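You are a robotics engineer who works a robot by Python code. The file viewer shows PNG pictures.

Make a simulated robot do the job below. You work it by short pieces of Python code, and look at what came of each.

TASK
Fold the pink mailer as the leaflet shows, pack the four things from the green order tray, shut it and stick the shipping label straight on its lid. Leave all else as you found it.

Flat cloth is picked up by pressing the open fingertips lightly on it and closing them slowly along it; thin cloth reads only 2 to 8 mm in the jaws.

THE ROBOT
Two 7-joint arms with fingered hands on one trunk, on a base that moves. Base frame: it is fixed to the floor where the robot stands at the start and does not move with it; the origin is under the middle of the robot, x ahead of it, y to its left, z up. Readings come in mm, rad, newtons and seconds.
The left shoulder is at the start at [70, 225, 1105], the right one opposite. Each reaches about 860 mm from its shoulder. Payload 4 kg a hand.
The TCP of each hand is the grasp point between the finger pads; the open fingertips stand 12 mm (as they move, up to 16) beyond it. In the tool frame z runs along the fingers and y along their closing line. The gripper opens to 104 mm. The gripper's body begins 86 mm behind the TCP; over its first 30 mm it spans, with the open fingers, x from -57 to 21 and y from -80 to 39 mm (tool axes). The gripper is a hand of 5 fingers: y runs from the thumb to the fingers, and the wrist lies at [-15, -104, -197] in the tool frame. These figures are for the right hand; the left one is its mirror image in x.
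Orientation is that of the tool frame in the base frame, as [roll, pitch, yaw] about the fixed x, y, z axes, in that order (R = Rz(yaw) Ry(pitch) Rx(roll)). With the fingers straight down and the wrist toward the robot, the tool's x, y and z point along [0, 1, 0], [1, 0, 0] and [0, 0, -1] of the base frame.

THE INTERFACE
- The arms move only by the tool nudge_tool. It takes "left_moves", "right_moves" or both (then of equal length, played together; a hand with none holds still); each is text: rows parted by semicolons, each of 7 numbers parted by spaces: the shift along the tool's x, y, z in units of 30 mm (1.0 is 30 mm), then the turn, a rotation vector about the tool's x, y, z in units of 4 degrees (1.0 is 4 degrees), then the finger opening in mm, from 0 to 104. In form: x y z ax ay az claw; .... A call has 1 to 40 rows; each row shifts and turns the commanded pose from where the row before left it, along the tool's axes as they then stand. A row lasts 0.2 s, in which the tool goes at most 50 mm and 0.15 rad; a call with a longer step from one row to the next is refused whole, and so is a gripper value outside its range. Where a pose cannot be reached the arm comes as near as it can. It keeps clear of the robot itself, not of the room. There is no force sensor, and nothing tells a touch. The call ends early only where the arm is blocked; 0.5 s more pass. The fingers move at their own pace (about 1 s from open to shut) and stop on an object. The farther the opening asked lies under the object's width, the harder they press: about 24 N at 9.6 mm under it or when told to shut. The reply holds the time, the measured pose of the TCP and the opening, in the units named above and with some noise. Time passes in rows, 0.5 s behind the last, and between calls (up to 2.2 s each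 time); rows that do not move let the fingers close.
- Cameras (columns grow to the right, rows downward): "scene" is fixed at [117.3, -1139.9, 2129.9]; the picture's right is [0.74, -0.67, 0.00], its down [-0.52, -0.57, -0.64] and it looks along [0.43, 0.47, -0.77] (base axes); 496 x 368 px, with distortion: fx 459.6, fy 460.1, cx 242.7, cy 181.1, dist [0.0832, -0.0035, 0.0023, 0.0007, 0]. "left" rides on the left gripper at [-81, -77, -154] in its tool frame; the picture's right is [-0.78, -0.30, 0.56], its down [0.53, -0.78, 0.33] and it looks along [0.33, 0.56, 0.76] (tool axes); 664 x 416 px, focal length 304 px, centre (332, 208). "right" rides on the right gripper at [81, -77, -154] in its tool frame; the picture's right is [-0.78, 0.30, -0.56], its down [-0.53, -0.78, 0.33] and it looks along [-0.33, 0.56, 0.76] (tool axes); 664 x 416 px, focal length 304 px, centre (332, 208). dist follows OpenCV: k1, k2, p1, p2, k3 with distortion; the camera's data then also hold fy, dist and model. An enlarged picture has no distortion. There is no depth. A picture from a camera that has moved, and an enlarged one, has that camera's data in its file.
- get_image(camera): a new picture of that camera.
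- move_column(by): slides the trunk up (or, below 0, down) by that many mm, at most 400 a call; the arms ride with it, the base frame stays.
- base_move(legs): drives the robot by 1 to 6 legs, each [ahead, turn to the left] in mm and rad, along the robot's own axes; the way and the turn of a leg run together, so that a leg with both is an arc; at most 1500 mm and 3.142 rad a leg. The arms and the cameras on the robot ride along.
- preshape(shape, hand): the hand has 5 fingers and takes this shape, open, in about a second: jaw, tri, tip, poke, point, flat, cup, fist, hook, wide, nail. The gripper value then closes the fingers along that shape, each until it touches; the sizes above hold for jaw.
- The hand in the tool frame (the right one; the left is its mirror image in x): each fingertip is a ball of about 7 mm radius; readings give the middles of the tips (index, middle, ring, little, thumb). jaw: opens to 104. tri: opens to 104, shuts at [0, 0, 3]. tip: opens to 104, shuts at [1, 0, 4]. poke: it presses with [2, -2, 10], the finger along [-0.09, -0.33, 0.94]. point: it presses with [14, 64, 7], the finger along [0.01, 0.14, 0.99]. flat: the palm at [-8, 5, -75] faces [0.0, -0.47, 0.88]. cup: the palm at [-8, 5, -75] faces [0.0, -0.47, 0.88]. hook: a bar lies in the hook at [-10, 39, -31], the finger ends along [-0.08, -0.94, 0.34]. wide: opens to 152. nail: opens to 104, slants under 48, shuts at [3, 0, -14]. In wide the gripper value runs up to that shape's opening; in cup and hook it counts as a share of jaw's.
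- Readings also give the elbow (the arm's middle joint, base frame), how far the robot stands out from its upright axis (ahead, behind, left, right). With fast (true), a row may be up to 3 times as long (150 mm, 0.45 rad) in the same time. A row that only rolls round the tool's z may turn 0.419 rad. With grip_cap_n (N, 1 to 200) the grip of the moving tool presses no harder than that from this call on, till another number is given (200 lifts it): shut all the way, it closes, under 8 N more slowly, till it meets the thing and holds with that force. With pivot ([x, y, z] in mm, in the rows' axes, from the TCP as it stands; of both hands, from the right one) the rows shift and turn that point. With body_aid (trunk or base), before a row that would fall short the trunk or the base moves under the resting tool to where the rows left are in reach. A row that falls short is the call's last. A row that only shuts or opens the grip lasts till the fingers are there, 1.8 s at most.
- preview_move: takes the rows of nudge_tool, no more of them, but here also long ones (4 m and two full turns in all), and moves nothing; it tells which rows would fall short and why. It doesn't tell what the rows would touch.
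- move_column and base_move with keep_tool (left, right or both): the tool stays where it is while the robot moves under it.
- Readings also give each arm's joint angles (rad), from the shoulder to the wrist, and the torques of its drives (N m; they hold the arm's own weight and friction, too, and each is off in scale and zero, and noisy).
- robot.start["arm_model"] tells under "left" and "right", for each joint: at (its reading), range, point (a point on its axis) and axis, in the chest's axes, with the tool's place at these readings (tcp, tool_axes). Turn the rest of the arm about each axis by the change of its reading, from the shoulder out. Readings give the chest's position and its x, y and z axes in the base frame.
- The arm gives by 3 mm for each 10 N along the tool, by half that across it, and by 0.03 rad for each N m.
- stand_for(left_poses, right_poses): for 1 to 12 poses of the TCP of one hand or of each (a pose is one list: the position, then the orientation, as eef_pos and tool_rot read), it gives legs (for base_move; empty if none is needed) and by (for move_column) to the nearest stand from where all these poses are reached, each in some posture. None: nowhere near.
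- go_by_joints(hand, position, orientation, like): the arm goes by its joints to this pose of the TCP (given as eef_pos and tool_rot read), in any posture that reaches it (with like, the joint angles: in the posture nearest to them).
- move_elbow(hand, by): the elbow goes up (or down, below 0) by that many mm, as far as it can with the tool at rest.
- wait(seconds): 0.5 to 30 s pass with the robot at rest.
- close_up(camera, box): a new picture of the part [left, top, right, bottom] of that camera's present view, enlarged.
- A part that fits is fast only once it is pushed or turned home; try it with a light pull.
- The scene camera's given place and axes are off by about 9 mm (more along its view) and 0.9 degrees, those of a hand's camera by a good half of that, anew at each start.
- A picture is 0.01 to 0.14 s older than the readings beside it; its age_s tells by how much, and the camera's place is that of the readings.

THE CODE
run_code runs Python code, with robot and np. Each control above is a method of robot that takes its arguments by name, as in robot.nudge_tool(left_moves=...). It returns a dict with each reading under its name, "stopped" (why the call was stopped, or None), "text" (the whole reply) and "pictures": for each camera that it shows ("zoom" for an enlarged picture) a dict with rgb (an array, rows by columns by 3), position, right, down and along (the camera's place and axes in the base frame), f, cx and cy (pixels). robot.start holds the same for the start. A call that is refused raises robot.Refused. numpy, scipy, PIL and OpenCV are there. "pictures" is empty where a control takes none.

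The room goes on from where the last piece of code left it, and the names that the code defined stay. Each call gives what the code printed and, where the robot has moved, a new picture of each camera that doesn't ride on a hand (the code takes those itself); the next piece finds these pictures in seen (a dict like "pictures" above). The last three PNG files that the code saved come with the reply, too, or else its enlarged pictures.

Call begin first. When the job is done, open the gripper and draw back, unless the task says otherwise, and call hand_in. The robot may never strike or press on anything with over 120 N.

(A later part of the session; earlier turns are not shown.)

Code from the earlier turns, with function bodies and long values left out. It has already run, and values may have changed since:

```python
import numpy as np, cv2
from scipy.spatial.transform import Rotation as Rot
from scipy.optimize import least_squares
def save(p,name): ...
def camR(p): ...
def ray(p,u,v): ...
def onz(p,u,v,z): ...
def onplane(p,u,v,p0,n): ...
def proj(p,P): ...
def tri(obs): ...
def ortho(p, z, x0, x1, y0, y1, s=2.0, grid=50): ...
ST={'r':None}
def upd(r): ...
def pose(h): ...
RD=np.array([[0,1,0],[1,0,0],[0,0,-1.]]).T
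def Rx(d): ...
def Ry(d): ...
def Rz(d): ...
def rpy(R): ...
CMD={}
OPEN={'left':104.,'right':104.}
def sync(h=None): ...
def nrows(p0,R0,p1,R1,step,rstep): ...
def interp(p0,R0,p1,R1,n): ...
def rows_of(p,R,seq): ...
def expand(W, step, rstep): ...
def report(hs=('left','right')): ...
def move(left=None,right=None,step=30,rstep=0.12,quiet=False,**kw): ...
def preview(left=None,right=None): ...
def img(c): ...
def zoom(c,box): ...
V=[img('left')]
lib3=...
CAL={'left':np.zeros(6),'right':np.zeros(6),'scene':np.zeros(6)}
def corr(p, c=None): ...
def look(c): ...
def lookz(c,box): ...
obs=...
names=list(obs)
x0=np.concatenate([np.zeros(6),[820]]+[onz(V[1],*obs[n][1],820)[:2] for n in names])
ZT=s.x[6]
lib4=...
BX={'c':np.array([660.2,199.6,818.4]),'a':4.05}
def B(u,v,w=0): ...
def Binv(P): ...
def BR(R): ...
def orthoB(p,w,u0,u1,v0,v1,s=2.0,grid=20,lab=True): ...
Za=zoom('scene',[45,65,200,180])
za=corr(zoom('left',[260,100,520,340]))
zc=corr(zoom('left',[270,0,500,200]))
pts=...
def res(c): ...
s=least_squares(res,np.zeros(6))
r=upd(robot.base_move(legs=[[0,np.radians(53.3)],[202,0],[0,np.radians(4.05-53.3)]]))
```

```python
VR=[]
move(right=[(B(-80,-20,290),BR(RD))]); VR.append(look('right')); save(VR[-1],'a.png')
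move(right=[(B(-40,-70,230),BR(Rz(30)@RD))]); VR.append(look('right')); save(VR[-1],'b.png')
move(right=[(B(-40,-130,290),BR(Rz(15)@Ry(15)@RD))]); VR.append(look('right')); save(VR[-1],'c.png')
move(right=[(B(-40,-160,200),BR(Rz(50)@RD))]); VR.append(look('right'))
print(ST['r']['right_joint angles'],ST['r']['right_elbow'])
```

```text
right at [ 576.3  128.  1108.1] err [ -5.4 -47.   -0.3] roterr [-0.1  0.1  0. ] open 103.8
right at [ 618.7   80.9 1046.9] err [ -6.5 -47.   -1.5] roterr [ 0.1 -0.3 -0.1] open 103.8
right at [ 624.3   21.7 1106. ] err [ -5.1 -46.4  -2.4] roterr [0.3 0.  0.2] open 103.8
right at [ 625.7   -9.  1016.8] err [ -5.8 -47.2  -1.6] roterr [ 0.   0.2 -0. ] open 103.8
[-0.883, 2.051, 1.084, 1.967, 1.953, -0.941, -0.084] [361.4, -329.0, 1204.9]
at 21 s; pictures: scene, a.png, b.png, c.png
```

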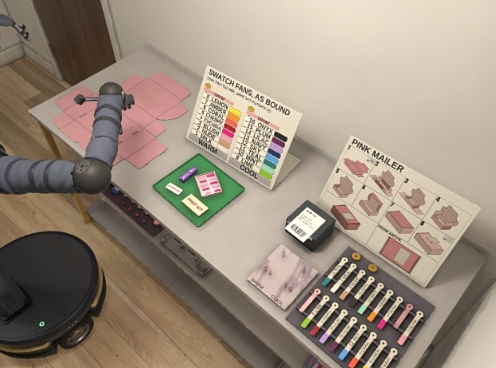

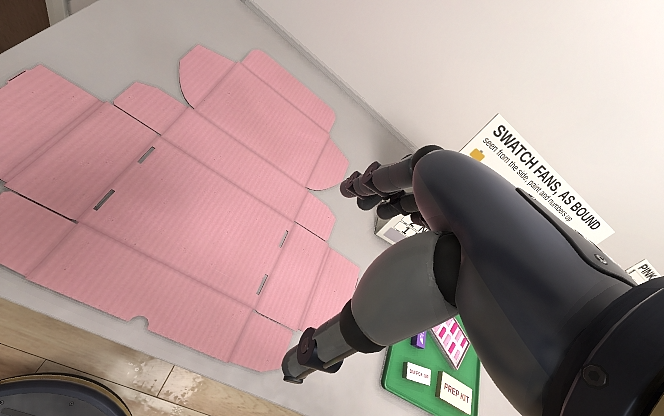

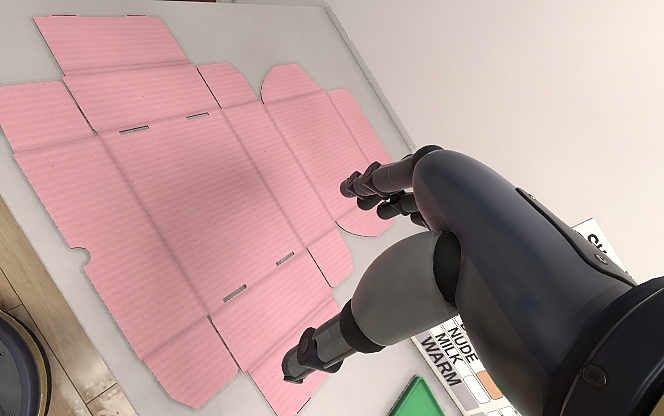

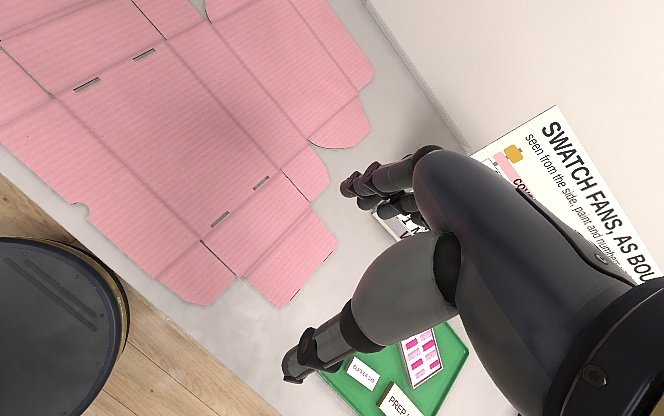

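```python
sync('right'); print(ST['r']['text'])
print(preview(right=[(B(-80,-20,290),BR(RD))]))
print(preview(right=[(B(0,0,10),BR(RD))]))
print(preview(left=[(B(0,0,10),BR(RD))]))
save(VR[-1],'a.png')
```

```text
clock: 21.1
left_eef_pos: [526.1, 496.1, 1099.8]
left_tool_rot: [3.141, 0.0, 1.649]
left_opening: 103.6
left_shape: jaw
left_fingertips: [[-6.0, 58.3, 2.8], [11.0, 59.3, 3.7], [28.2, 60.3, 0.1], [43.0, 57.8, -18.7], [0.6, -59.2, 1.7]]
left_joint angles: [1.616, 1.246, -0.881, 2.176, 1.484, -1.766, 0.86]
left_joint torques: [8.43, -0.07, 5.92, 0.39, -0.57, 0.65, 0.18]
left_elbow: [267.7, 710.0, 1122.6]
right_eef_pos: [625.7, -9.0, 1016.8]
right_tool_rot: [-3.14, -0.003, 2.514]
right_opening: 103.8
right_shape: jaw
right_fingertips: [[5.7, 58.0, 3.3], [-10.9, 58.5, 3.6], [-28.1, 58.7, 0.6], [-42.1, 58.0, -18.6], [0.4, -58.8, 2.3]]
right_joint angles: [-0.883, 2.051, 1.084, 1.967, 1.953, -0.941, -0.084]
right_joint torques: [8.5, 7.06, 6.25, -1.57, 0.08, 0.8, -0.07]
right_elbow: [361.4, -329.0, 1204.9]
right joints allow a turn about the tool's z of: [2.269, -1.92]
trunk travel left (down, up): [-598.0, 342.0]
robot x, y, heading: [120.1, 166.6, 0.072]
stands out: [570.0, 270.0, 608.0, 586.0]
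chest position: [120.2, 164.2, 1104.4]
chest axes: [[0.9972, 0.0754, 0.0002], [-0.0754, 0.9972, 0.0001], [-0.0002, -0.0001, 1.0]]
right hand would fall short: row 1 (row 1: joint 2 at its end (1 is at the shoulder); short by 35.0 mm and 0.14 rad; another posture of the arm reaches the last pose; with body_aid the robot looks for a place from which the rows are in reach)
right fingertips at the last pose, as now bent (base frame): [[639.0, 185.0, 1105.0], [641.0, 169.0, 1104.0], [642.0, 152.0, 1108.0], [641.0, 137.0, 1127.0], [522.0, 171.0, 1106.0]]
right hand would fall short: row 1 (row 1: joint 1, 2 at its end (1 is at the shoulder); short by 96.0 mm and 0.279 rad; another posture of the arm reaches the last pose; with body_aid the robot looks for a place from which the rows are in reach)
right fingertips at the last pose, as now bent (base frame): [[718.0, 211.0, 826.0], [720.0, 194.0, 825.0], [721.0, 177.0, 829.0], [720.0, 162.0, 847.0], [601.0, 197.0, 826.0]]
every row is in reach
left fingertips at the last pose, as now bent (base frame): [[718.0, 199.0, 825.0], [718.0, 216.0, 824.0], [718.0, 233.0, 828.0], [714.0, 248.0, 847.0], [601.0, 197.0, 826.0]]
at 21 s; pictures: scene, a.png
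```

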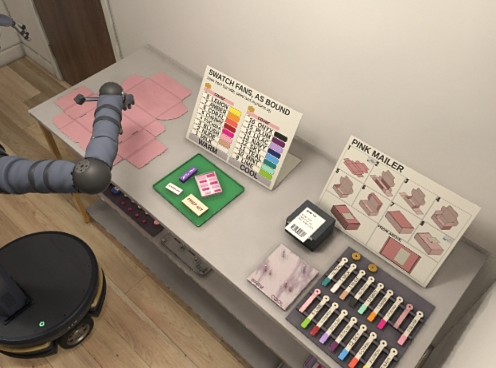

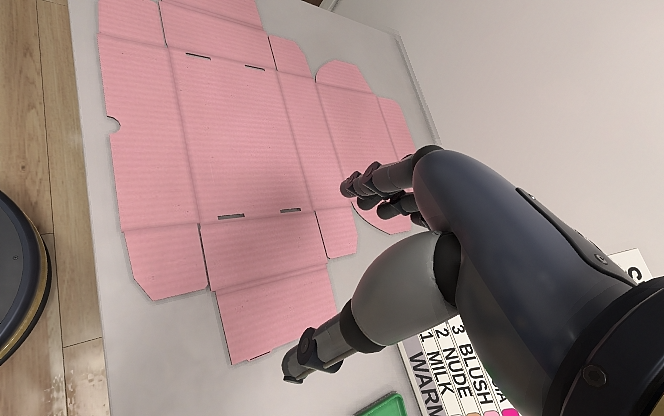

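```python
lib5=r'''
AM=robot.start['arm_model']
def chest():
    r=ST['r']; A=np.array(r['chest axes'],float).T; U,_,Vt=np.linalg.svd(A); return np.array(r['chest position'],float),U@Vt
def _rot(a,t):
    K=np.array([[0,-a[2],a[1]],[a[2],0,-a[0]],[-a[1],a[0],0]]); return np.eye(3)+np.sin(t)*K+(1-np.cos(t))*K@K
_A={h:(np.array(AM[h]['at']),np.array(AM[h]['point']),np.array([np.array(a)/np.linalg.norm(a) for a in AM[h]['axis']]),np.array(AM[h]['tcp']),np.array(AM[h]['tool_axes']).T,np.array(AM[h]['range'])) for h in AM}
def fk(h,q,ch=None):
    at,pt,ax,tcp,TA,rg=_A[h]; cp,cR=ch or chest()
    R=cR.copy();t=cp.copy();P=[];A=[]
    for i in range(7):
        P.append(R@pt[i]+t);A.append(R@ax[i])
        Ri=_rot(ax[i],q[i]-at[i]); t=t+R@(pt[i]-Ri@pt[i]); R=R@Ri
    return R@tcp+t,R@TA,np.array(P),np.array(A)
def jac(h,q,ch=None):
    p,R,P,A=fk(h,q,ch); return np.vstack([np.cross(A,p-P).T,A.T]),p,R,P
def ik(h,p,R,q0,ch=None,iters=60,center=0.05):
    rg=_A[h][5]; mid=rg.mean(1); half=(rg[:,1]-rg[:,0])/2; q=np.array(q0,float); ch=ch or chest()
    for it in range(iters):
        J,pp,RR,P=jac(h,q,ch); J=J.copy(); J[:3]/=300
        e=np.concatenate([(p-pp)/300,Rot.from_matrix(R@RR.T).as_rotvec()])
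        Ji=J.T@np.linalg.inv(J@J.T+1e-3*np.eye(6)); dq=Ji@e
        if center and it<iters-8:
            g=-((q-mid)/half)**7/half*4; dq+=(np.eye(7)-Ji@J)@np.clip(g*center*4,-.1,.1)
        m=np.abs(dq).max()
        if m>0.4: dq*=0.4/m
        q=np.clip(q+dq,rg[:,0],rg[:,1])
    pp,RR,P,A=fk(h,q,ch)
    err=np.linalg.norm(p-pp)+300*np.linalg.norm(Rot.from_matrix(R@RR.T).as_rotvec())
    return q,err,float(np.min(np.minimum(q-rg[:,0],rg[:,1]-q))),P
def iks(h,p,R,n=20,ch=None,seed=0):
    rg=_A[h][5]; rs=np.random.RandomState(seed); out=[]
    for k in range(n):
        q,e,m,P=ik(h,np.array(p,float),R,rs.uniform(rg[:,0],rg[:,1]),ch,iters=80)
        if e<2 and all(np.abs(q-o[0]).max()>0.3 for o in out): out.append((q,m,P))
    out.sort(key=lambda o:-o[1]); return out
def qnow(h): return np.array(ST['r'][h+'_joint angles'])
def showiks(h,p,R,**k):
    for q,m,P in iks(h,p,R,**k): print('  ',np.round(q,2).tolist(),'margin %.2f'%m,'elbow',P[3].round(0))
def goj(h,p,R,like=None):
    k={} if like is None else {'like':[float(a) for a in like]}
    r=upd(robot.go_by_joints(hand=h,position=[float(a) for a in p],orientation=rpy(R),**k))
    CMD[h]=(np.array(p,float),R)
    if r['stopped']: print('STOPPED',r['stopped']); sync(h)
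    report([h]); print(qnow(h).round(2).tolist(), r[h+'_elbow']); extra(r); return r
KNOWN=('clock','left_','right_','trunk travel','robot x','stands out','chest ','left joints allow','right joints allow')
def extra(r):
    L=[l for l in r['text'].split('\n') if not l.startswith(KNOWN)]
    if L: print('NOTE:',' | '.join(L))
    return L
class Short(Exception): pass
def move(left=None,right=None,step=30,rstep=0.12,quiet=False,**kw):
    W={h:w for h,w in (('left',left),('right',right)) if w is not None}
    seq=expand(W,step,rstep); hs=list(W); n=len(seq[hs[0]]); r=None
    for i in range(0,n,40):
        a={h+'_moves':rows_of(*CMD[h],seq[h][i:i+40]) for h in hs}
        r=upd(robot.nudge_tool(**a,**kw))
        for h in hs:
            l=seq[h][i:i+40][-1]; CMD[h]=(l[0],l[1]); OPEN[h]=l[2]
        L=extra(r)
        bad=any(np.linalg.norm(pose(h)[0]-CMD[h][0])>15 for h in hs)
        if r['stopped'] or bad or any('short' in l for l in L):
            print('STOPPED:',r['stopped']); report(hs)
            for h in hs: sync(h)
            raise Short()
    if not quiet: report(hs)
    return r
def shape(h,s):
    r=upd(robot.preshape(shape=s,hand=h)); extra(r); OPEN[h]=104. if s!='wide' else 152.
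    print(h,s,r[h+'_opening'],r[h+'_fingertips']); return r
'''
open('lib5.py','w').write(lib5); exec(lib5)
for h in ['left','right']: print(fk(h,qnow(h))[0],pose(h)[0])
for h,sg in [('left',1),('right',-1)]:
    for yaw in [0,45,90]:
        print(h,yaw); showiks(h,B(0,sg*50,10),BR(Rz(-sg*yaw)@RD))
obsR={(41,114.7):{0:(146,154),1:(197,115),2:(144,55),3:(255,67)},(-41,114.7):{0:(104,200),1:(134,129),2:(87,85),3:(198,55)},
(41,-114.7):{0:(285,238),1:(285,259),2:(261,182),3:(291,210)},(-41,-114.7):{0:(263,284),1:(235,293),2:(220,220),3:(231,216)}}
def res(x):
    Q=[corr(v,x[:6]) for v in VR]; out=[x[:3]/4,x[3:6]/0.4,x[6:9]/3,x[9:]/0.3]
    for a,o in obsR.items():
        for k,uv in o.items(): out.append((proj(Q[k],BX['c']+x[6:9]+Rz(BX['a']+x[9])@np.array([a[0],a[1],0]))-uv)/0.7)
    return np.concatenate(out)
s=least_squares(res,np.zeros(10)); print(s.x.round(2).tolist(),np.sqrt(np.mean(s.fun**2))); CAL['right']=s.x[:6].copy()
```

```text
[ 525.9  496.5 1101.5] [ 526.1  496.1 1099.8]
[ 624.5   -8.3 1017. ] [ 625.7   -9.  1016.8]
left 0
   [1.36, 0.49, -1.57, 1.88, 0.72, -1.43, 1.45] margin 0.57 elbow [ 456.  553. 1042.]
   [1.6, 0.46, -1.85, 1.88, -2.3, 1.27, -1.53] margin 0.56 elbow [ 467.  546. 1107.]
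   [0.71, 0.23, -0.79, 1.88, 0.21, -1.76, 0.83] margin 0.25 elbow [390. 472. 868.]
left 45
   [0.9, 0.51, -0.94, 1.81, 0.9, -1.29, 0.22] margin 0.70 elbow [400. 558. 929.]
   [1.38, 0.64, -1.58, 1.81, 1.11, -0.9, 0.49] margin 0.70 elbow [ 429.  596. 1053.]
   [1.58, 0.62, -1.83, 1.81, -1.98, 0.75, -2.55] margin 0.45 elbow [ 438.  591. 1103.]
left 90
   [1.09, 0.49, -1.08, 1.48, 1.56, -1.28, -0.76] margin 0.72 elbow [431. 555. 974.]
   [1.51, 0.56, -1.72, 1.48, -1.13, 0.9, 2.29] margin 0.71 elbow [ 450.  573. 1084.]
   [0.9, 0.35, -0.73, 1.48, 1.31, -1.52, -0.79] margin 0.49 elbow [419. 514. 920.]
right 0
   [1.34, 0.51, -1.55, 1.9, 0.71, -1.44, 1.44] margin 0.57 elbow [ 506. -177. 1038.]
   [1.59, 0.49, -1.85, 1.9, -2.31, 1.28, -1.53] margin 0.55 elbow [ 517. -169. 1106.]
   [0.69, 0.23, -0.76, 1.9, 0.2, -1.76, 0.81] margin 0.24 elbow [ 428. -101.  863.]
right 45
   [1.39, 0.67, -1.59, 1.82, 1.11, -0.9, 0.5] margin 0.69 elbow [ 487. -223. 1056.]
   [0.88, 0.53, -0.92, 1.82, 0.9, -1.29, 0.22] margin 0.69 elbow [ 452. -189.  928.]
   [1.58, 0.65, -1.82, 1.82, -1.98, 0.75, -2.56] margin 0.45 elbow [ 494. -218. 1101.]
right 90
   [1.08, 0.52, -1.07, 1.5, 1.56, -1.28, -0.76] margin 0.72 elbow [ 483. -182.  974.]
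   [1.51, 0.58, -1.72, 1.5, -1.13, 0.9, 2.29] margin 0.71 elbow [ 504. -197. 1084.]
   [0.85, 0.34, -0.66, 1.5, 1.27, -1.57, -0.8] margin 0.44 elbow [ 462. -133.  909.]
[-0.75, 2.09, -2.2, -0.25, -0.48, -0.35, -0.05, -1.93, 4.98, 0.09] 0.8274732576603478
at 21 s; pictures: none, as the robot has not moved
```

```python
move(right=[([520,-60,1070],BR(Rz(30)@RD))])
p=B(-130,-130,230); R=BR(Rz(30)@RD)
q,e,m,P=ik('right',p,R,[1.36,0.6,-1.55,1.9,0.9,-1.2,0.9]); print(q,e,m)
goj('right',p,R,q)
```

```text
right at [ 519.3  -57.6 1068.6] err [-0.7  2.4 -1.4] roterr [ 0.  -0.2  0.1] open 103.8
[ 1.9  1.  -1.4  2.3  1.6 -1.3  0.9] 5.512570571748058e-13 0.19778159328408318
right at [ 539.4   61.5 1049.1] err [-0.2 -0.2  0.7] roterr [-0.2  0.1  0.2] open 103.8
[1.92, 0.99, -1.38, 2.3, 1.56, -1.36, 0.86] [412.4, -305.8, 1170.0]
at 28 s; pictures: scene
```

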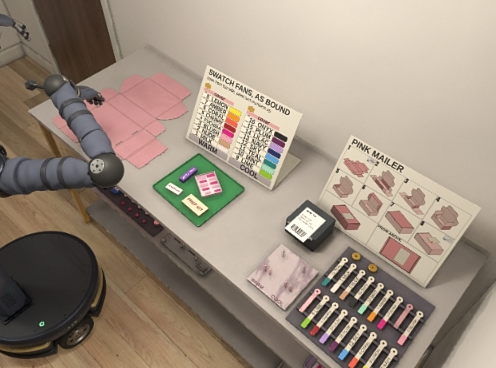

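```python
RL=BR(Rz(-80)@Ry(-25)@RD)
print(preview(left=[(B(50,170,110),RL)],right=[(B(-20,-100,120),BR(RD))]))
move(left=[(B(-20,250,200),BR(Rz(-45)@RD)),(B(50,170,110),RL)],right=[(B(-60,-110,170),BR(Rz(15)@RD)),(B(-20,-100,120),BR(RD))])
p=look('left'); save(p,'a.png')
print(proj(p,pose('right')[0]))
```

```text
every row is in reach
left fingertips at the last pose, as now bent (base frame): [[705.0, 321.0, 950.0], [722.0, 323.0, 949.0], [738.0, 328.0, 953.0], [750.0, 342.0, 969.0], [685.0, 425.0, 901.0]]
right fingertips at the last pose, as now bent (base frame): [[705.0, 110.0, 935.0], [707.0, 93.0, 934.0], [708.0, 76.0, 938.0], [707.0, 61.0, 957.0], [588.0, 95.0, 936.0]]
left at [698.8 372.8 926.8] err [ 0.8 -0.9 -1.6] roterr [-0.  -0.1  0.3] open 103.6
right at [647.6 100.1 939. ] err [0.4 0.7 0.6] roterr [-0.1  0.3  0.3] open 103.8
[395.8  51.2]
at 31 s; pictures: scene, a.png
```

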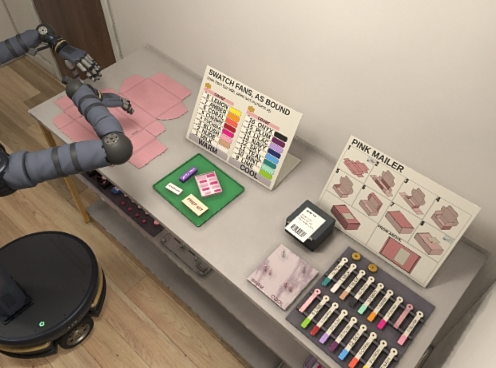

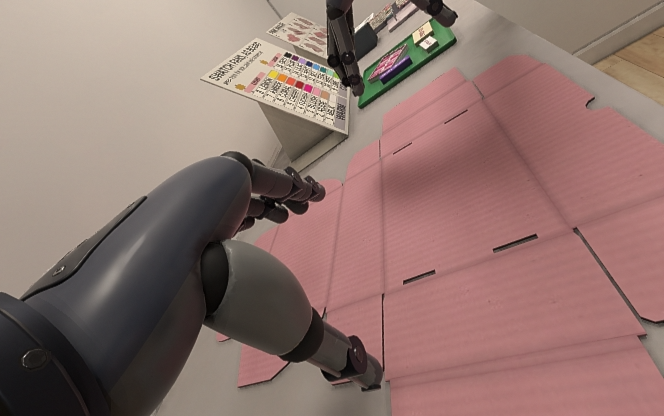

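```python
lib6=r'''
def rect(p,O,U,Vv,a0,a1,b0,b1,s=3.0,grid=20):
    # plane through O; picture up = U (a), picture left = Vv (b)
    U=np.array(U,float);Vv=np.array(Vv,float);M=np.array([U,Vv,np.cross(U,Vv)]).T
    q=dict(p); q['position']=(np.array(p['position'])-O)@M
    for k in ('right','down','along'): q[k]=np.array(p[k])@M
    return ortho(q,0,a0,a1,b0,b1,s,grid)
def zoomat(c,P,half=60):
    p=look(c); uv=proj(p,np.array(P,float)); H,W=p['rgb'].shape[:2]; hx=half*W/H; 
    l=np.clip(uv[0]-hx,0,max(0,W-2*hx)); t=np.clip(uv[1]-half,0,max(0,H-2*half))
    return lookz(c,[l,t,min(W,l+2*hx),min(H,t+2*half)])
def hcat(L):
    H=max(a.shape[0] for a in L); return np.hstack([np.pad(a,((0,H-a.shape[0]),(0,4),(0,0))) for a in L])
def vcat(L):
    W=max(a.shape[1] for a in L); return np.vstack([np.pad(a,((0,4),(0,W-a.shape[1]),(0,0))) for a in L])
'''
open('lib6.py','w').write(lib6); exec(lib6)
RL=BR(Rz(-80)@Ry(-55)@RD)
move(left=[(B(50,190,150),RL)])
def side(half=110,s=2.0,rng=(-30,200,-130,110)):
    P,R=pose('right'); z=zoomat('left',P-R[:,2]*(rng[0]+rng[1])/2,half)
    return rect(z,P,-R[:,2],R[:,1],*rng,s,20)
ims=[side()]
for sname in ['poke','point','flat','hook','nail']:
    shape('right',sname); ims.append(side())
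save(vcat([hcat(ims[:3]),hcat(ims[3:])]),'a.png'); save(look('left'),'b.png')
```

```text
left at [698.1 393.4 967.2] err [ 1.5 -0.3 -1.2] roterr [-0.2  0.1  0.2] open 103.6
right poke 0.0 [[0.3, 4.4, 4.5], [-8.4, -4.4, -42.1], [-25.4, -6.5, -51.8], [-38.0, -7.3, -57.3], [10.8, 1.6, -38.4]]
right point 0.0 [[13.6, 64.2, -0.8], [-10.0, -7.5, -52.1], [-25.0, -8.9, -60.2], [-37.5, -11.2, -60.9], [19.6, 32.3, -26.7]]
right flat 0.0 [[12.3, 96.5, -24.0], [-11.6, 102.6, -16.5], [-31.4, 87.7, -13.8], [-55.6, 68.2, -27.9], [39.9, 55.6, -46.4]]
right hook 40.0 [[7.6, 35.5, -14.7], [-10.7, 39.7, -8.4], [-29.1, 33.6, -15.0], [-48.2, 24.3, -28.6], [48.2, 50.1, -43.1]]
right nail 93.8 [[-0.2, 55.5, 2.9], [-8.6, -2.6, -42.9], [-25.4, -5.3, -50.8], [-36.6, -7.2, -57.2], [7.2, -54.4, 4.1]]
at 39 s; pictures: scene, a.png, b.png
```

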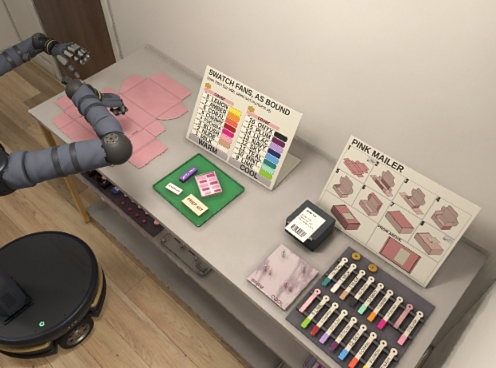

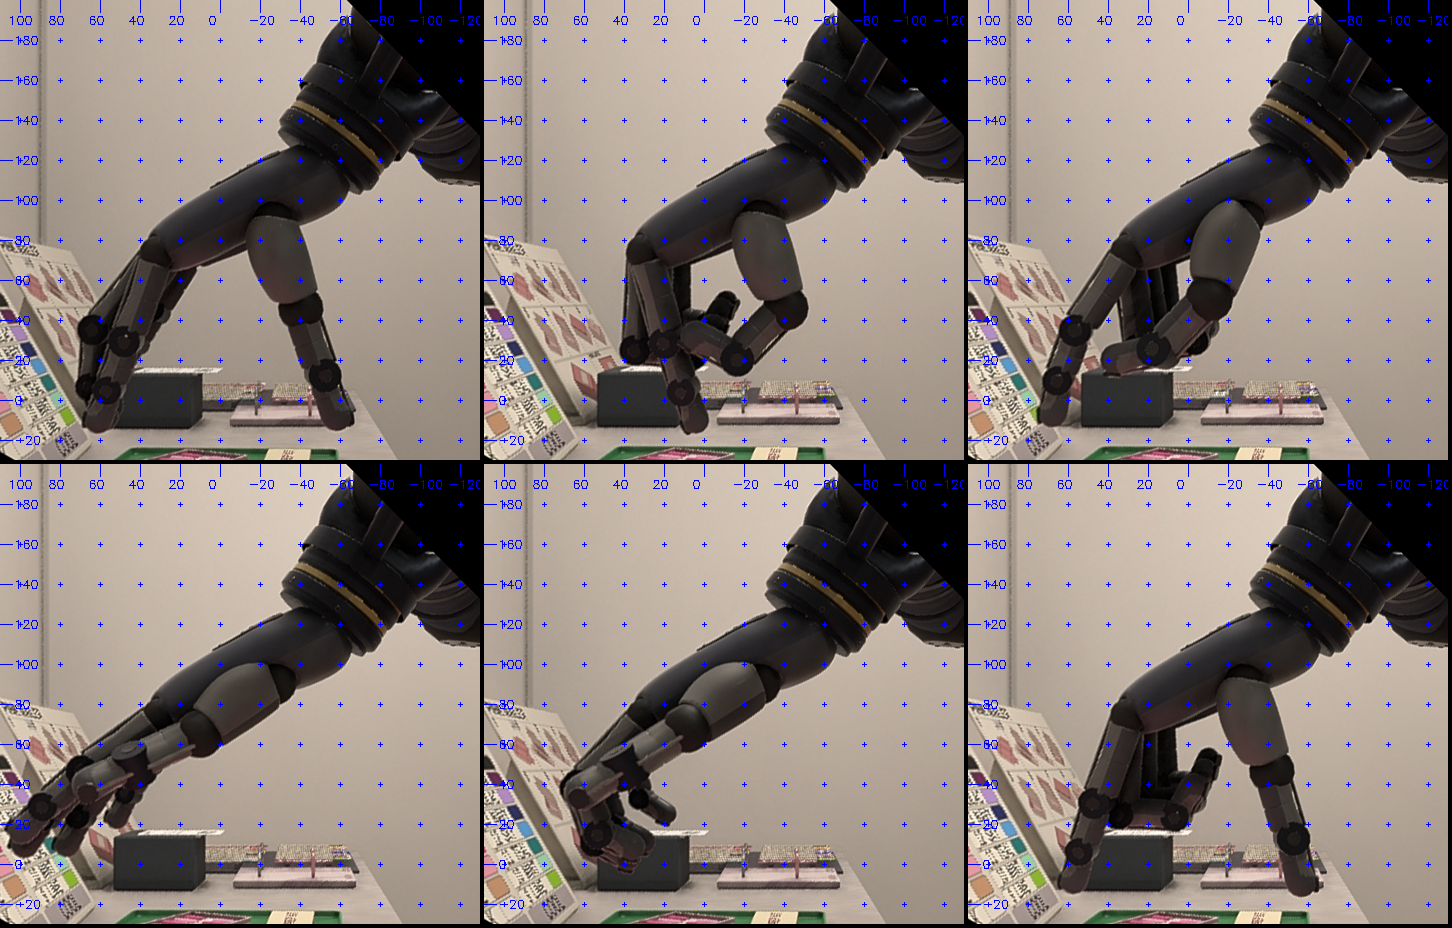

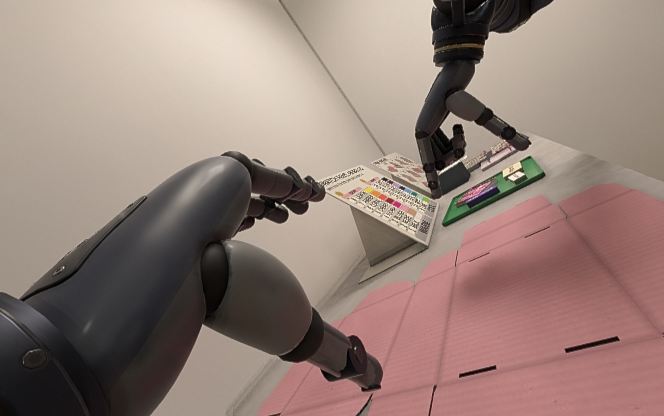

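```python
ims=[]
for o in [60,46,30,10]:
    r=move(right=[(None,None,o),(None,None,o),(None,None,o)],quiet=True); print(o,r['right_opening'],r['right_fingertips'])
    ims.append(side(36,6.0,(-20,50,-55,55)))
save(vcat([hcat(ims[:2]),hcat(ims[2:])]),'a.png')
```

```text
60 60.3 [[0.1, 36.2, -5.2], [-8.8, -4.9, -46.6], [-24.6, -7.7, -55.6], [-35.6, -8.8, -61.7], [-0.1, -38.3, -6.2]]
46 46.1 [[0.9, 30.0, -13.7], [-8.8, -4.9, -46.6], [-24.6, -7.7, -55.6], [-36.8, -8.1, -61.8], [0.3, -29.6, -14.4]]
30 30.4 [[1.8, 21.8, -13.3], [-8.8, -4.9, -46.6], [-25.0, -6.3, -55.2], [-35.8, -8.0, -61.7], [2.4, -23.1, -14.4]]
10 10.9 [[2.6, 12.4, -14.0], [-8.8, -4.9, -46.6], [-25.0, -6.3, -55.2], [-35.8, -8.0, -61.7], [3.4, -13.3, -15.0]]
at 44 s; pictures: scene, a.png
```

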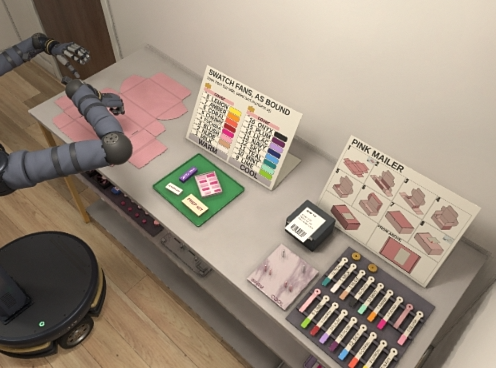

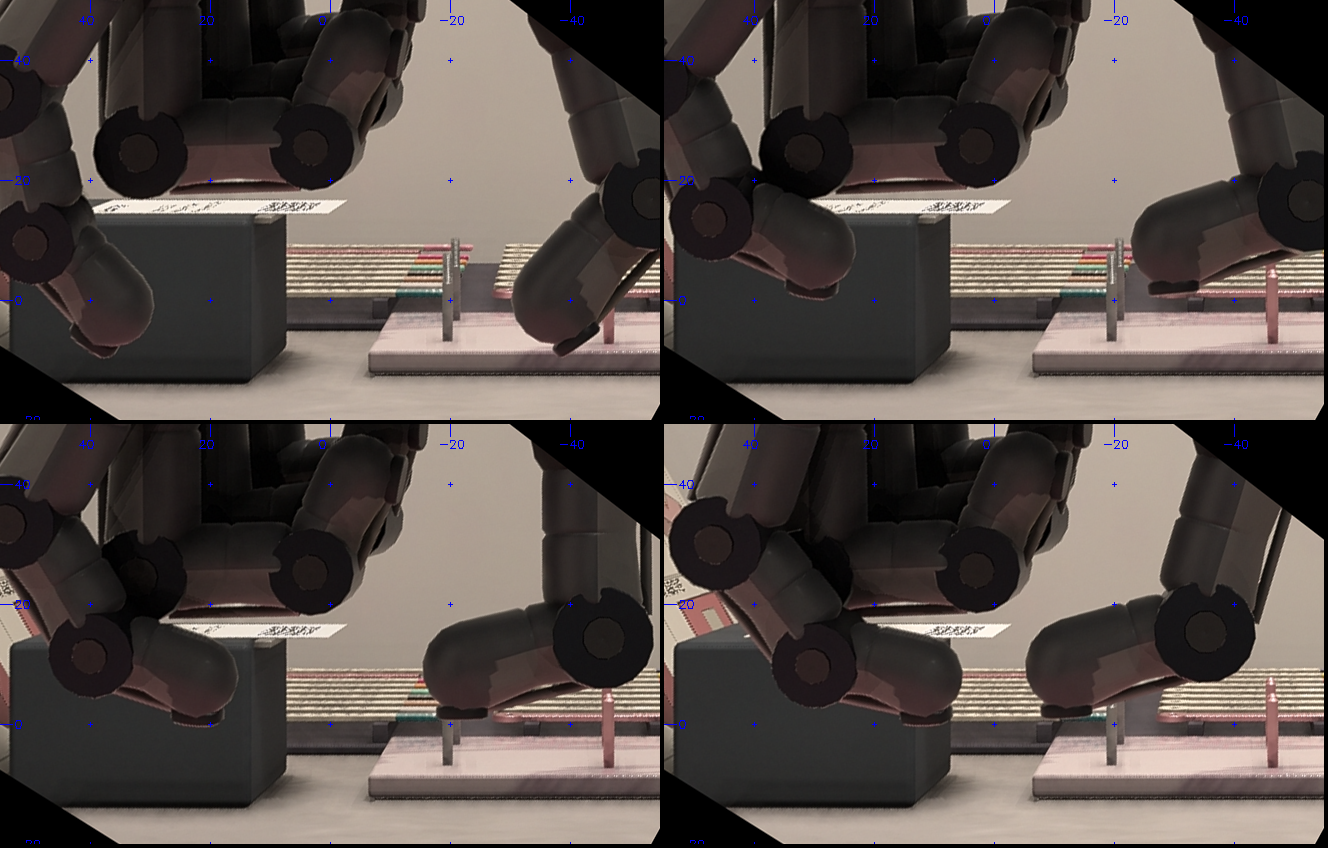

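```python
shape('right','jaw')
RH=BR(Rz(90)@RD)
move(left=[(B(-60,300,200),BR(Rz(-40)@Ry(-20)@RD))])
move(right=[(B(10,-30,60),RH)])
def wrench(h,t0):
    J,_,_,_=jac(h,qnow(h)); J=J.copy(); J[:3]/=1000
    dt=np.array(ST['r'][h+'_joint torques'])-t0
    return np.linalg.lstsq(J[:3].T,dt,rcond=None)[0]
move(right=[(B(10,-30,26),RH)],step=8)
t0=np.array(ST['r']['right_joint torques'])
for w in np.arange(24,7,-2.):
    r=move(right=[(B(10,-30,w),RH)],quiet=True)
    e=pose('right')[0]-CMD['right'][0]
    F=wrench('right',t0)
    print(w,e,F,r['right_opening'],[f[1:] for f in r['right_fingertips']][:3],r['right_fingertips'][4],r['right_joint torques'][4:])
    if e[2]>2.5: break
```

```text
right jaw 96.9 [[4.8, 53.1, 3.9], [-11.2, 55.6, 4.1], [-28.4, 51.0, 1.8], [-44.8, 48.9, -14.6], [1.7, -56.7, 1.9]]
left at [ 579.4  495.1 1018.7] err [ 0.3 -0.5  0.3] roterr [ 0.1 -0.1  0.4] open 103.6
right at [672.4 170.1 879.2] err [ 0.2 -1.3  0.8] roterr [ 0.  -0.1  0.3] open 97.4
right at [672.3 171.  843.7] err [ 0.1 -0.4 -0.7] roterr [0.2 0.  0.3] open 97.4
24.0 [ 1.2 -1.5  1. ] [ 1.4  2.6 -1.9] 97.4 [[58.2, 2.8], [59.3, 4.3], [59.8, 0.3]] [0.5, -59.2, 1.6] [0.41, 0.72, -0.12]
22.0 [-0.6  0.9  0.5] [ 1.1  2.6 -1.9] 97.4 [[58.2, 2.8], [59.3, 4.3], [59.8, 0.3]] [0.5, -59.2, 1.6] [0.4, 0.71, -0.12]
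20.0 [ 0.4  1.  -0.2] [ 1.   2.2 -1.7] 97.4 [[58.2, 2.8], [59.3, 4.3], [59.8, 0.3]] [0.5, -59.2, 1.6] [0.39, 0.7, -0.1]
18.0 [-0.1  1.  -0.6] [ 1.2  2.5 -1.9] 97.4 [[58.2, 2.8], [59.3, 4.3], [59.8, 0.3]] [0.5, -59.2, 1.6] [0.41, 0.68, -0.1]
16.0 [ 0.4  1.  -0.1] [ 0.8  2.3 -1.6] 97.4 [[58.2, 2.8], [59.3, 4.3], [59.8, 0.3]] [0.5, -59.2, 1.6] [0.39, 0.73, -0.1]
14.0 [0.4 1.3 1.5] [ 0.4  0.9 -3.2] 96.9 [[58.2, 2.8], [59.3, 4.3], [59.8, 0.3]] [0.5, -59.2, 1.6] [0.29, 0.49, -0.14]
12.0 [0.7 0.1 2.3] [ 0.9  3.1 -6.1] 96.9 [[58.2, 2.8], [59.3, 4.3], [59.8, 0.3]] [0.5, -59.2, 1.6] [0.17, 0.25, -0.14]
10.0 [0.7 1.7 5.5] [-0.5  1.8 -7.4] 97.3 [[58.2, 2.8], [59.3, 4.3], [59.8, 0.3]] [0.5, -59.2, 1.6] [0.07, -0.09, -0.15]
at 57 s; pictures: scene
```

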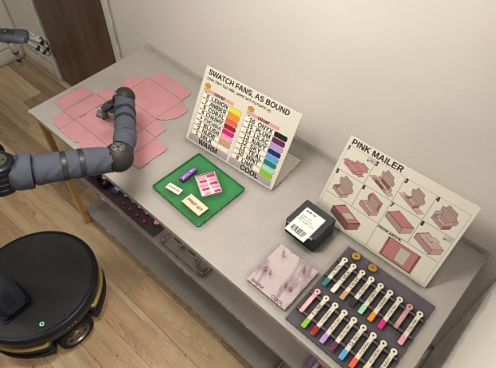

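```python
ZS=821.7
def resL(x):
    c=x[:6]; out=[c[:3]/4,c[3:]/0.4]
    Q=[corr(v,c) for v in V]
    for i,n in enumerate(names):
        P=np.array([x[6+2*i],x[7+2*i],ZS])
        for k,uv in obs[n].items(): out.append((proj(Q[k],P)-uv)/0.7)
    return np.concatenate(out)
s=least_squares(resL,np.concatenate([np.zeros(6)]+[onz(V[1],*obs[n][1],820)[:2] for n in names])); print(s.x.round(2).tolist(), np.sqrt(np.mean(s.fun**2)))
CAL['left']=s.x[:6].copy(); cL=s.x[6:14].reshape(4,2).mean(0)
def resR(x):
    Q=[corr(v,x[:6]) for v in VR]; out=[x[:3]/4,x[3:6]/0.4,x[6:8]/2,x[8:]/0.3]
    for a,o in obsR.items():
        for k,uv in o.items(): out.append((proj(Q[k],np.array([cL[0]+x[6],cL[1]+x[7],ZS])+Rz(BX['a']+x[8])@np.array([a[0],a[1],0])*0.992)-uv)/0.7)
    return np.concatenate(out)
s=least_squares(resR,np.zeros(9)); print(s.x.round(2).tolist(),np.sqrt(np.mean(s.fun**2))); CAL['right']=s.x[:6].copy()
print(cL, BX)
BX['c']=np.array([cL[0],cL[1],ZS])
p0=CMD['right'][0].copy(); p0[2]=ZS+12-3
move(right=[(p0,RH)],quiet=True)
d=Rz(BX['a'])@np.array([-65,0,0])
move(right=[(p0+d,RH)],step=6)
BX['c']=BX['c']+d
pl=look('left'); pr=look('right'); save(pl,'a.png'); save(orthoB(pr,0,-200,200,-200,320,2,50),'b.png')
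```

```text
[1.12, -2.07, 0.03, -0.34, -0.07, 0.07, 709.56, 87.84, 627.72, 82.55, 692.99, 316.91, 612.29, 311.04, 749.47, -67.7, 608.98, -76.2] 1.0604173675048791
[-2.37, 2.71, 1.94, -0.25, -0.45, -0.32, -0.22, -1.49, 0.08] 0.919432686615627
[660.6 199.6] {'c': array([660.1, 200.6, 818.4]), 'a': 4.05}
right at [610.4 168.3 834. ] err [3.  1.5 3.3] roterr [ 0.9 -0.4 -0.1] open 97.1
at 62 s; pictures: scene, a.png, b.png
```

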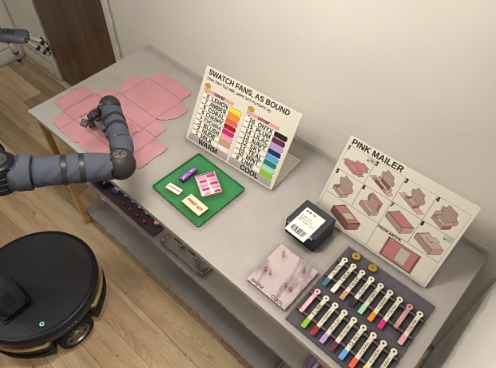

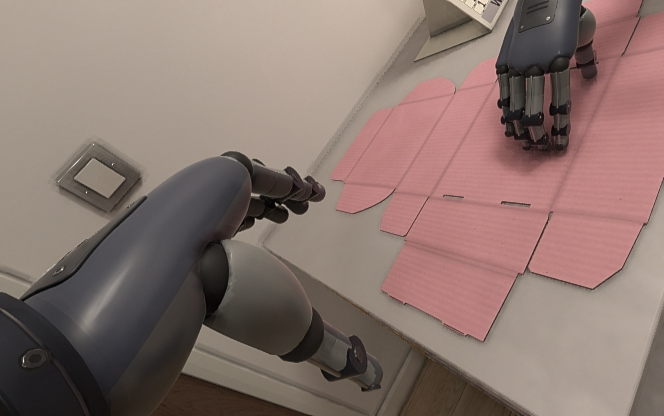

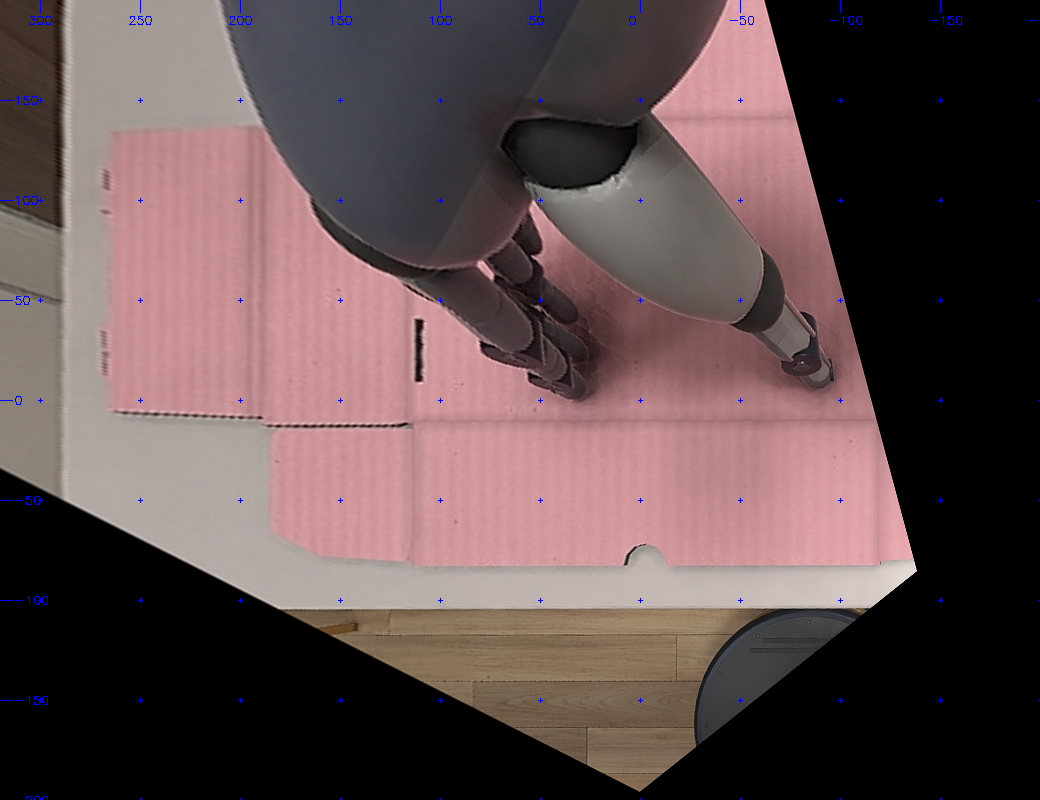

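```python
BX['c']=BX['c']-d
p=CMD['right'][0].copy(); move(right=[(p+[0,0,12],RH),(B(25,-30,24),RH)],step=10,quiet=True)
def log(h,tag=''):
    e=pose(h)[0]-CMD[h][0]; a=np.degrees(Rot.from_matrix(pose(h)[1]@CMD[h][1].T).as_rotvec())
    print(tag,'err',e,'rot',a,'tq',ST['r'][h+'_joint torques'])
log('right','free')
ref=lookz('left',[380,120,664,360])
move(right=[(B(25,-30,6),RH)],step=3,quiet=True); log('right','pressed')
for u in [22,19,16,13,10]:
    move(right=[(B(u,-30,6),RH)],step=1,quiet=True); log('right',u)
now=lookz('left',[380,120,664,360])
save(hcat([orthoB(ref,0,-180,120,0,300,2,20),orthoB(now,0,-180,120,0,300,2,20)]),'a.png')
```

```text
free err [-0.4 -0.1  0.3] rot [0.1 0.  0.2] tq [13.57, 0.33, 6.31, 0.9, 0.39, 0.69, -0.08]
pressed err [0.7 0.2 4.9] rot [ 1.3 -0.3  0.2] tq [10.14, 0.87, 3.46, 1.02, -0.17, 0.16, -0.15]
22 err [3.1 1.3 5.3] rot [ 1.4 -0.4  0. ] tq [9.81, -0.02, 2.93, 1.52, -0.08, -0.22, -0.05]
19 err [ 2.4 -0.6  5.6] rot [ 1.3 -0.4 -0.2] tq [9.21, -0.58, 2.76, 2.31, 0.2, -0.74, -0.05]
16 err [2.5 1.9 5.2] rot [ 1.2 -0.4 -0.1] tq [9.46, 0.54, 2.7, 1.88, 0.18, -1.08, -0.05]
13 err [1.8 2.9 6.2] rot [ 1.4 -0.5 -0.1] tq [9.46, -0.04, 2.6, 1.95, 0.01, -0.93, -0.06]
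10 err [0.5 1.6 4.7] rot [ 1.4 -0.4 -0.1] tq [9.65, 0.67, 2.56, 1.51, 0.05, -1.13, -0.06]
at 74 s; pictures: scene, a.png
```

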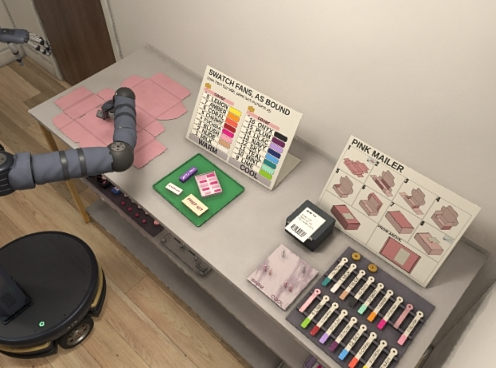

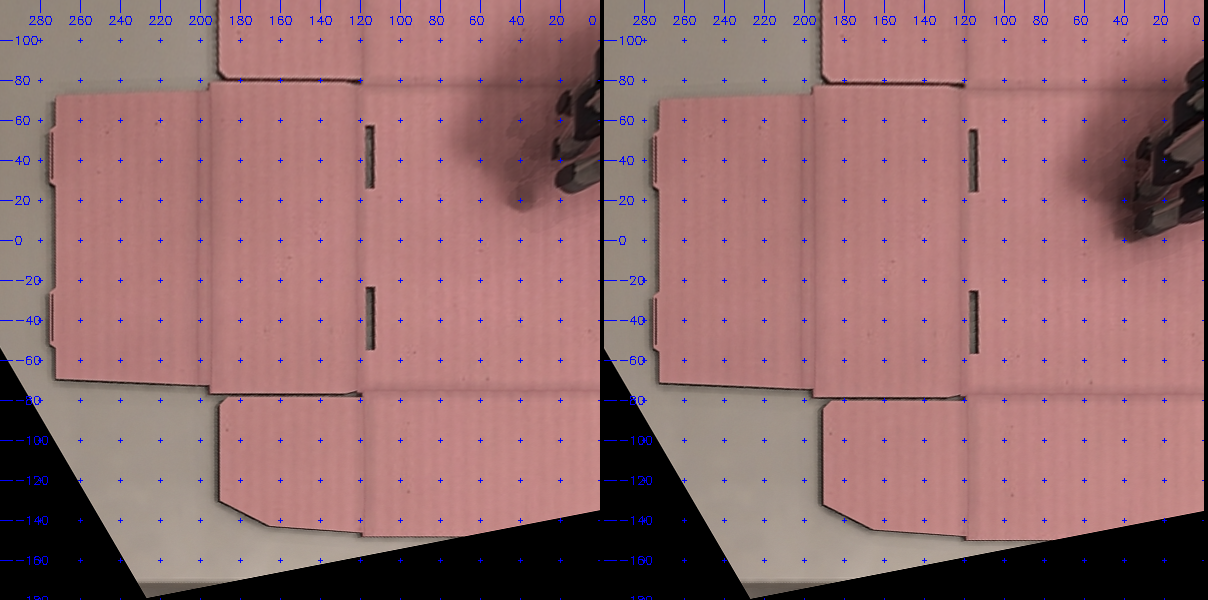

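```python
BX['c']=B(-1,0,0)
p=CMD['right'][0].copy(); move(right=[(p+[0,0,40],RH)],step=10,quiet=True)
move(right=[(B(20,-200,90),BR(Rz(20)@RD))],left=[(B(20,230,90),BR(Rz(-20)@RD))])
shape('right','point'); shape('left','point'); OPEN['left']=OPEN['right']=104.
lib7=r'''
def tips(h): return np.array(ST['r'][h+'_fingertips'],float)
def tipsW(h):
    p,R=pose(h); return p+tips(h)@R.T
def at(P,R,off,o=None): return (np.array(P,float)-R@np.array(off,float),R,o)
def log(h,tag=''):
    e=pose(h)[0]-CMD[h][0]; a=np.degrees(Rot.from_matrix(pose(h)[1]@CMD[h][1].T).as_rotvec())
    print(tag,h,'err',e,'rot',a,'tq',ST['r'][h+'_joint torques'],'open',ST['r'][h+'_opening'])
'''
open('lib7.py','w').write(lib7); exec(lib7)
RLp=BR(Rz(-20)@RD); RRp=BR(Rz(20)@RD)
oL=[-13.6,64.2,-0.8]; oR=[13.6,64.2,-0.8]
move(left=[at(B(92,235,25),RLp,oL)],right=[at(B(92,-235,25),RRp,oR)])
print(tips('left'),tips('right')); print(Binv(tipsW('left')[0]),Binv(tipsW('right')[0]))
save(look('left'),'a.png'); save(look('right'),'b.png')
```

```text
left at [662.  430.2 909.5] err [-1.3 -0.2 -2.2] roterr [0.1 0.1 0.3] open 103.6
right at [694.2   1.2 911. ] err [ 0.5 -0.2 -0.7] roterr [ 0.2 -0.2  0.1] open 97.4
right point 0.0 [[14.4, 66.1, -0.8], [-8.9, -8.4, -52.8], [-24.4, -8.7, -58.7], [-37.6, -10.4, -60.8], [19.8, 33.1, -27.3]]
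left point 0.1 [[-13.0, 64.2, -1.2], [10.0, -8.2, -51.7], [24.6, -10.8, -60.0], [38.2, -10.3, -60.6], [-17.9, 34.5, -28.3]]
left at [675.9 472.7 845.9] err [-0.9  1.6 -0. ] roterr [0.1 0.1 0.3] open 0.1
right at [716.6 -67.5 846.7] err [ 1.7 -0.5  0.8] roterr [ 0.1 -0.2  0.2] open 0.0
[[-14.3  61.9  -0.3]
 [ 10.4  -6.8 -58. ]
 [ 24.8 -10.2 -62.6]
 [ 37.4 -10.2 -67.5]
 [-17.8  31.3 -27.4]] [[ 14.8  62.5   0. ]
 [ -8.9  -7.4 -57.9]
 [-25.7  -9.5 -62.9]
 [-38.1  -9.3 -67.6]
 [ 17.3  31.1 -26.7]]
[ 88.9 237.   24.4] [  91.5 -234.9   25.3]
at 86 s; pictures: scene, a.png, b.png
```

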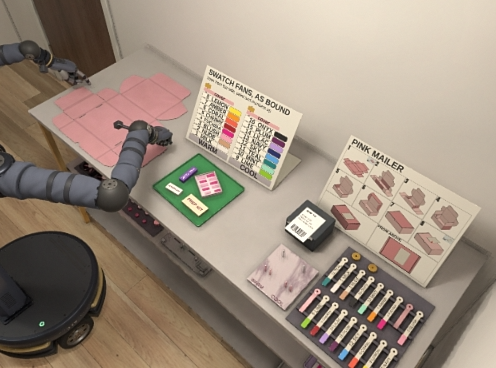

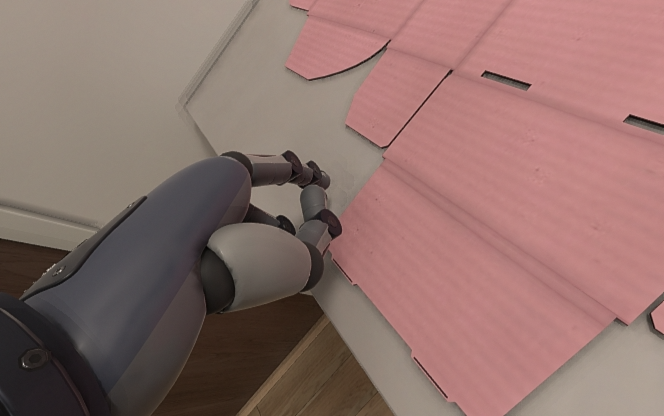

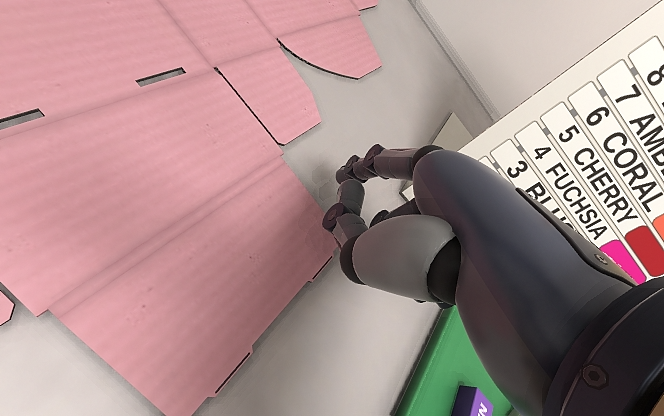

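```python
oL=tips('left')[0]; oR=tips('right')[0]
for w in [10,7,5,3.5]:
    move(left=[at(B(92,235,w),RLp,oL)],right=[at(B(92,-235,w),RRp,oR)],step=5,quiet=True); log('left',w); log('right',w)
move(left=[at(B(60,235,3.5),RLp,oL)],right=[at(B(60,-235,3.5),RRp,oR)],step=3)
pl=look('left'); pr=look('right')
save(hcat([orthoB(pl,0,-120,160,80,320,2,20),orthoB(pr,0,-120,160,-320,-80,2,20)]),'a.png')
```

```text
10 left err [-0.5  1.3  0.5] rot [0.1 0.1 0.2] tq [12.49, 4.76, 7.92, 4.43, -0.08, 0.9, 0.07] open 0.1
10 right err [-0.3  0.6  0.3] rot [ 0.2 -0.2  0.2] tq [10.7, 0.61, 6.78, 0.27, -0.11, 0.69, -0.12] open 0.0
7 left err [-0.8  0.3  0.1] rot [ 0.2 -0.   0.3] tq [13.18, 4.91, 7.61, 4.81, -0.26, 1.03, 0.12] open 0.1
7 right err [ 0.5 -0.2  0.1] rot [ 0.2 -0.2  0.2] tq [10.26, 1.15, 6.45, 0.49, -0.24, 0.87, 0.0] open 0.0
5 left err [-0.9  0.2 -0.1] rot [0.3 0.1 0.3] tq [12.62, 4.7, 7.26, 4.73, -0.09, 0.86, 0.11] open 0.1
5 right err [0.6 0.6 0.6] rot [ 0.2 -0.2  0.2] tq [10.21, 1.83, 6.41, 0.76, -0.2, 0.72, -0.04] open 0.0
3.5 left err [0.3 1.  0.5] rot [-0.  -0.1  0.1] tq [11.19, 5.61, 6.99, 4.15, -0.19, 0.67, 0.07] open 0.1
3.5 right err [0.1 0.7 0. ] rot [ 0.3 -0.3  0.2] tq [9.77, 1.11, 6.2, 0.54, -0.23, 0.73, -0.06] open 0.0
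left at [647.7 468.5 826.3] err [ 0.4 -0.4  1.4] roterr [ 0.1 -0.1  0.3] open 0.1
right at [685.1 -68.3 825.4] err [0.1 1.3 0.2] roterr [ 0.3 -0.3  0.2] open 96.0
at 91 s; pictures: scene, a.png
```

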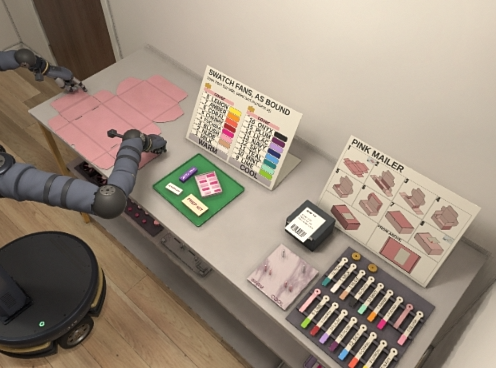

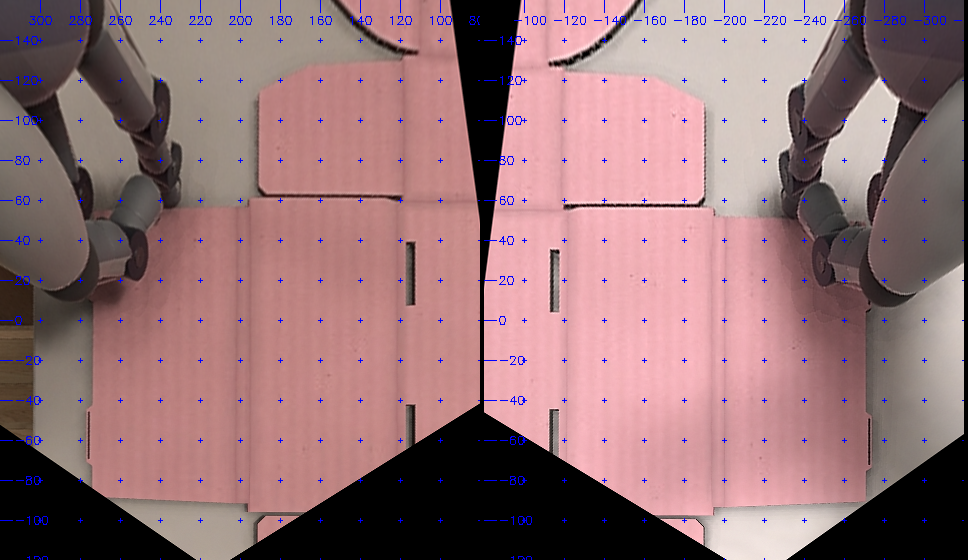

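```python
move(left=[at(B(-4,235,3.5),RLp,oL)],right=[at(B(-4,-235,3.5),RRp,oR)],step=4)
move(left=[at(B(0,235,4),RLp,oL),at(B(0,235,60),RLp,oL)],right=[at(B(0,-235,4),RRp,oR),at(B(0,-235,60),RRp,oR)],step=10)
BX['c']=B(-83,0,0)
move(left=[(B(20,200,130),BR(Rz(-40)@RD))],right=[(B(20,-200,130),BR(Rz(40)@RD))])
pl=look('left'); pr=look('right')
save(hcat([orthoB(pl,0,-170,170,-50,320,2,20),orthoB(pr,0,-170,170,-320,50,2,20)]),'a.png')
```

```text
left at [583.4 464.8 826.2] err [-0.1  0.4  1.3] roterr [0.1 0.  0.3] open 96.0
right at [622.4 -74.2 825.5] err [ 1.2 -0.   0.3] roterr [ 0.3 -0.3  0.2] open 96.0
left at [587.4 464.3 880.9] err [-0.1 -0.4 -0.5] roterr [0.1 0.1 0.1] open 96.0
right at [626.  -71.6 880.7] err [ 0.8  2.3 -1. ] roterr [ 0.1 -0.2  0.2] open 96.0
left at [583.5 394.4 951.1] err [ 0.8 -0.2 -0.6] roterr [0. 0. 0.] open 0.2
right at [613.   -3.8 950.2] err [ 2.1  0.6 -1.5] roterr [0.1 0.1 0.3] open 96.0
at 99 s; pictures: scene, a.png
```

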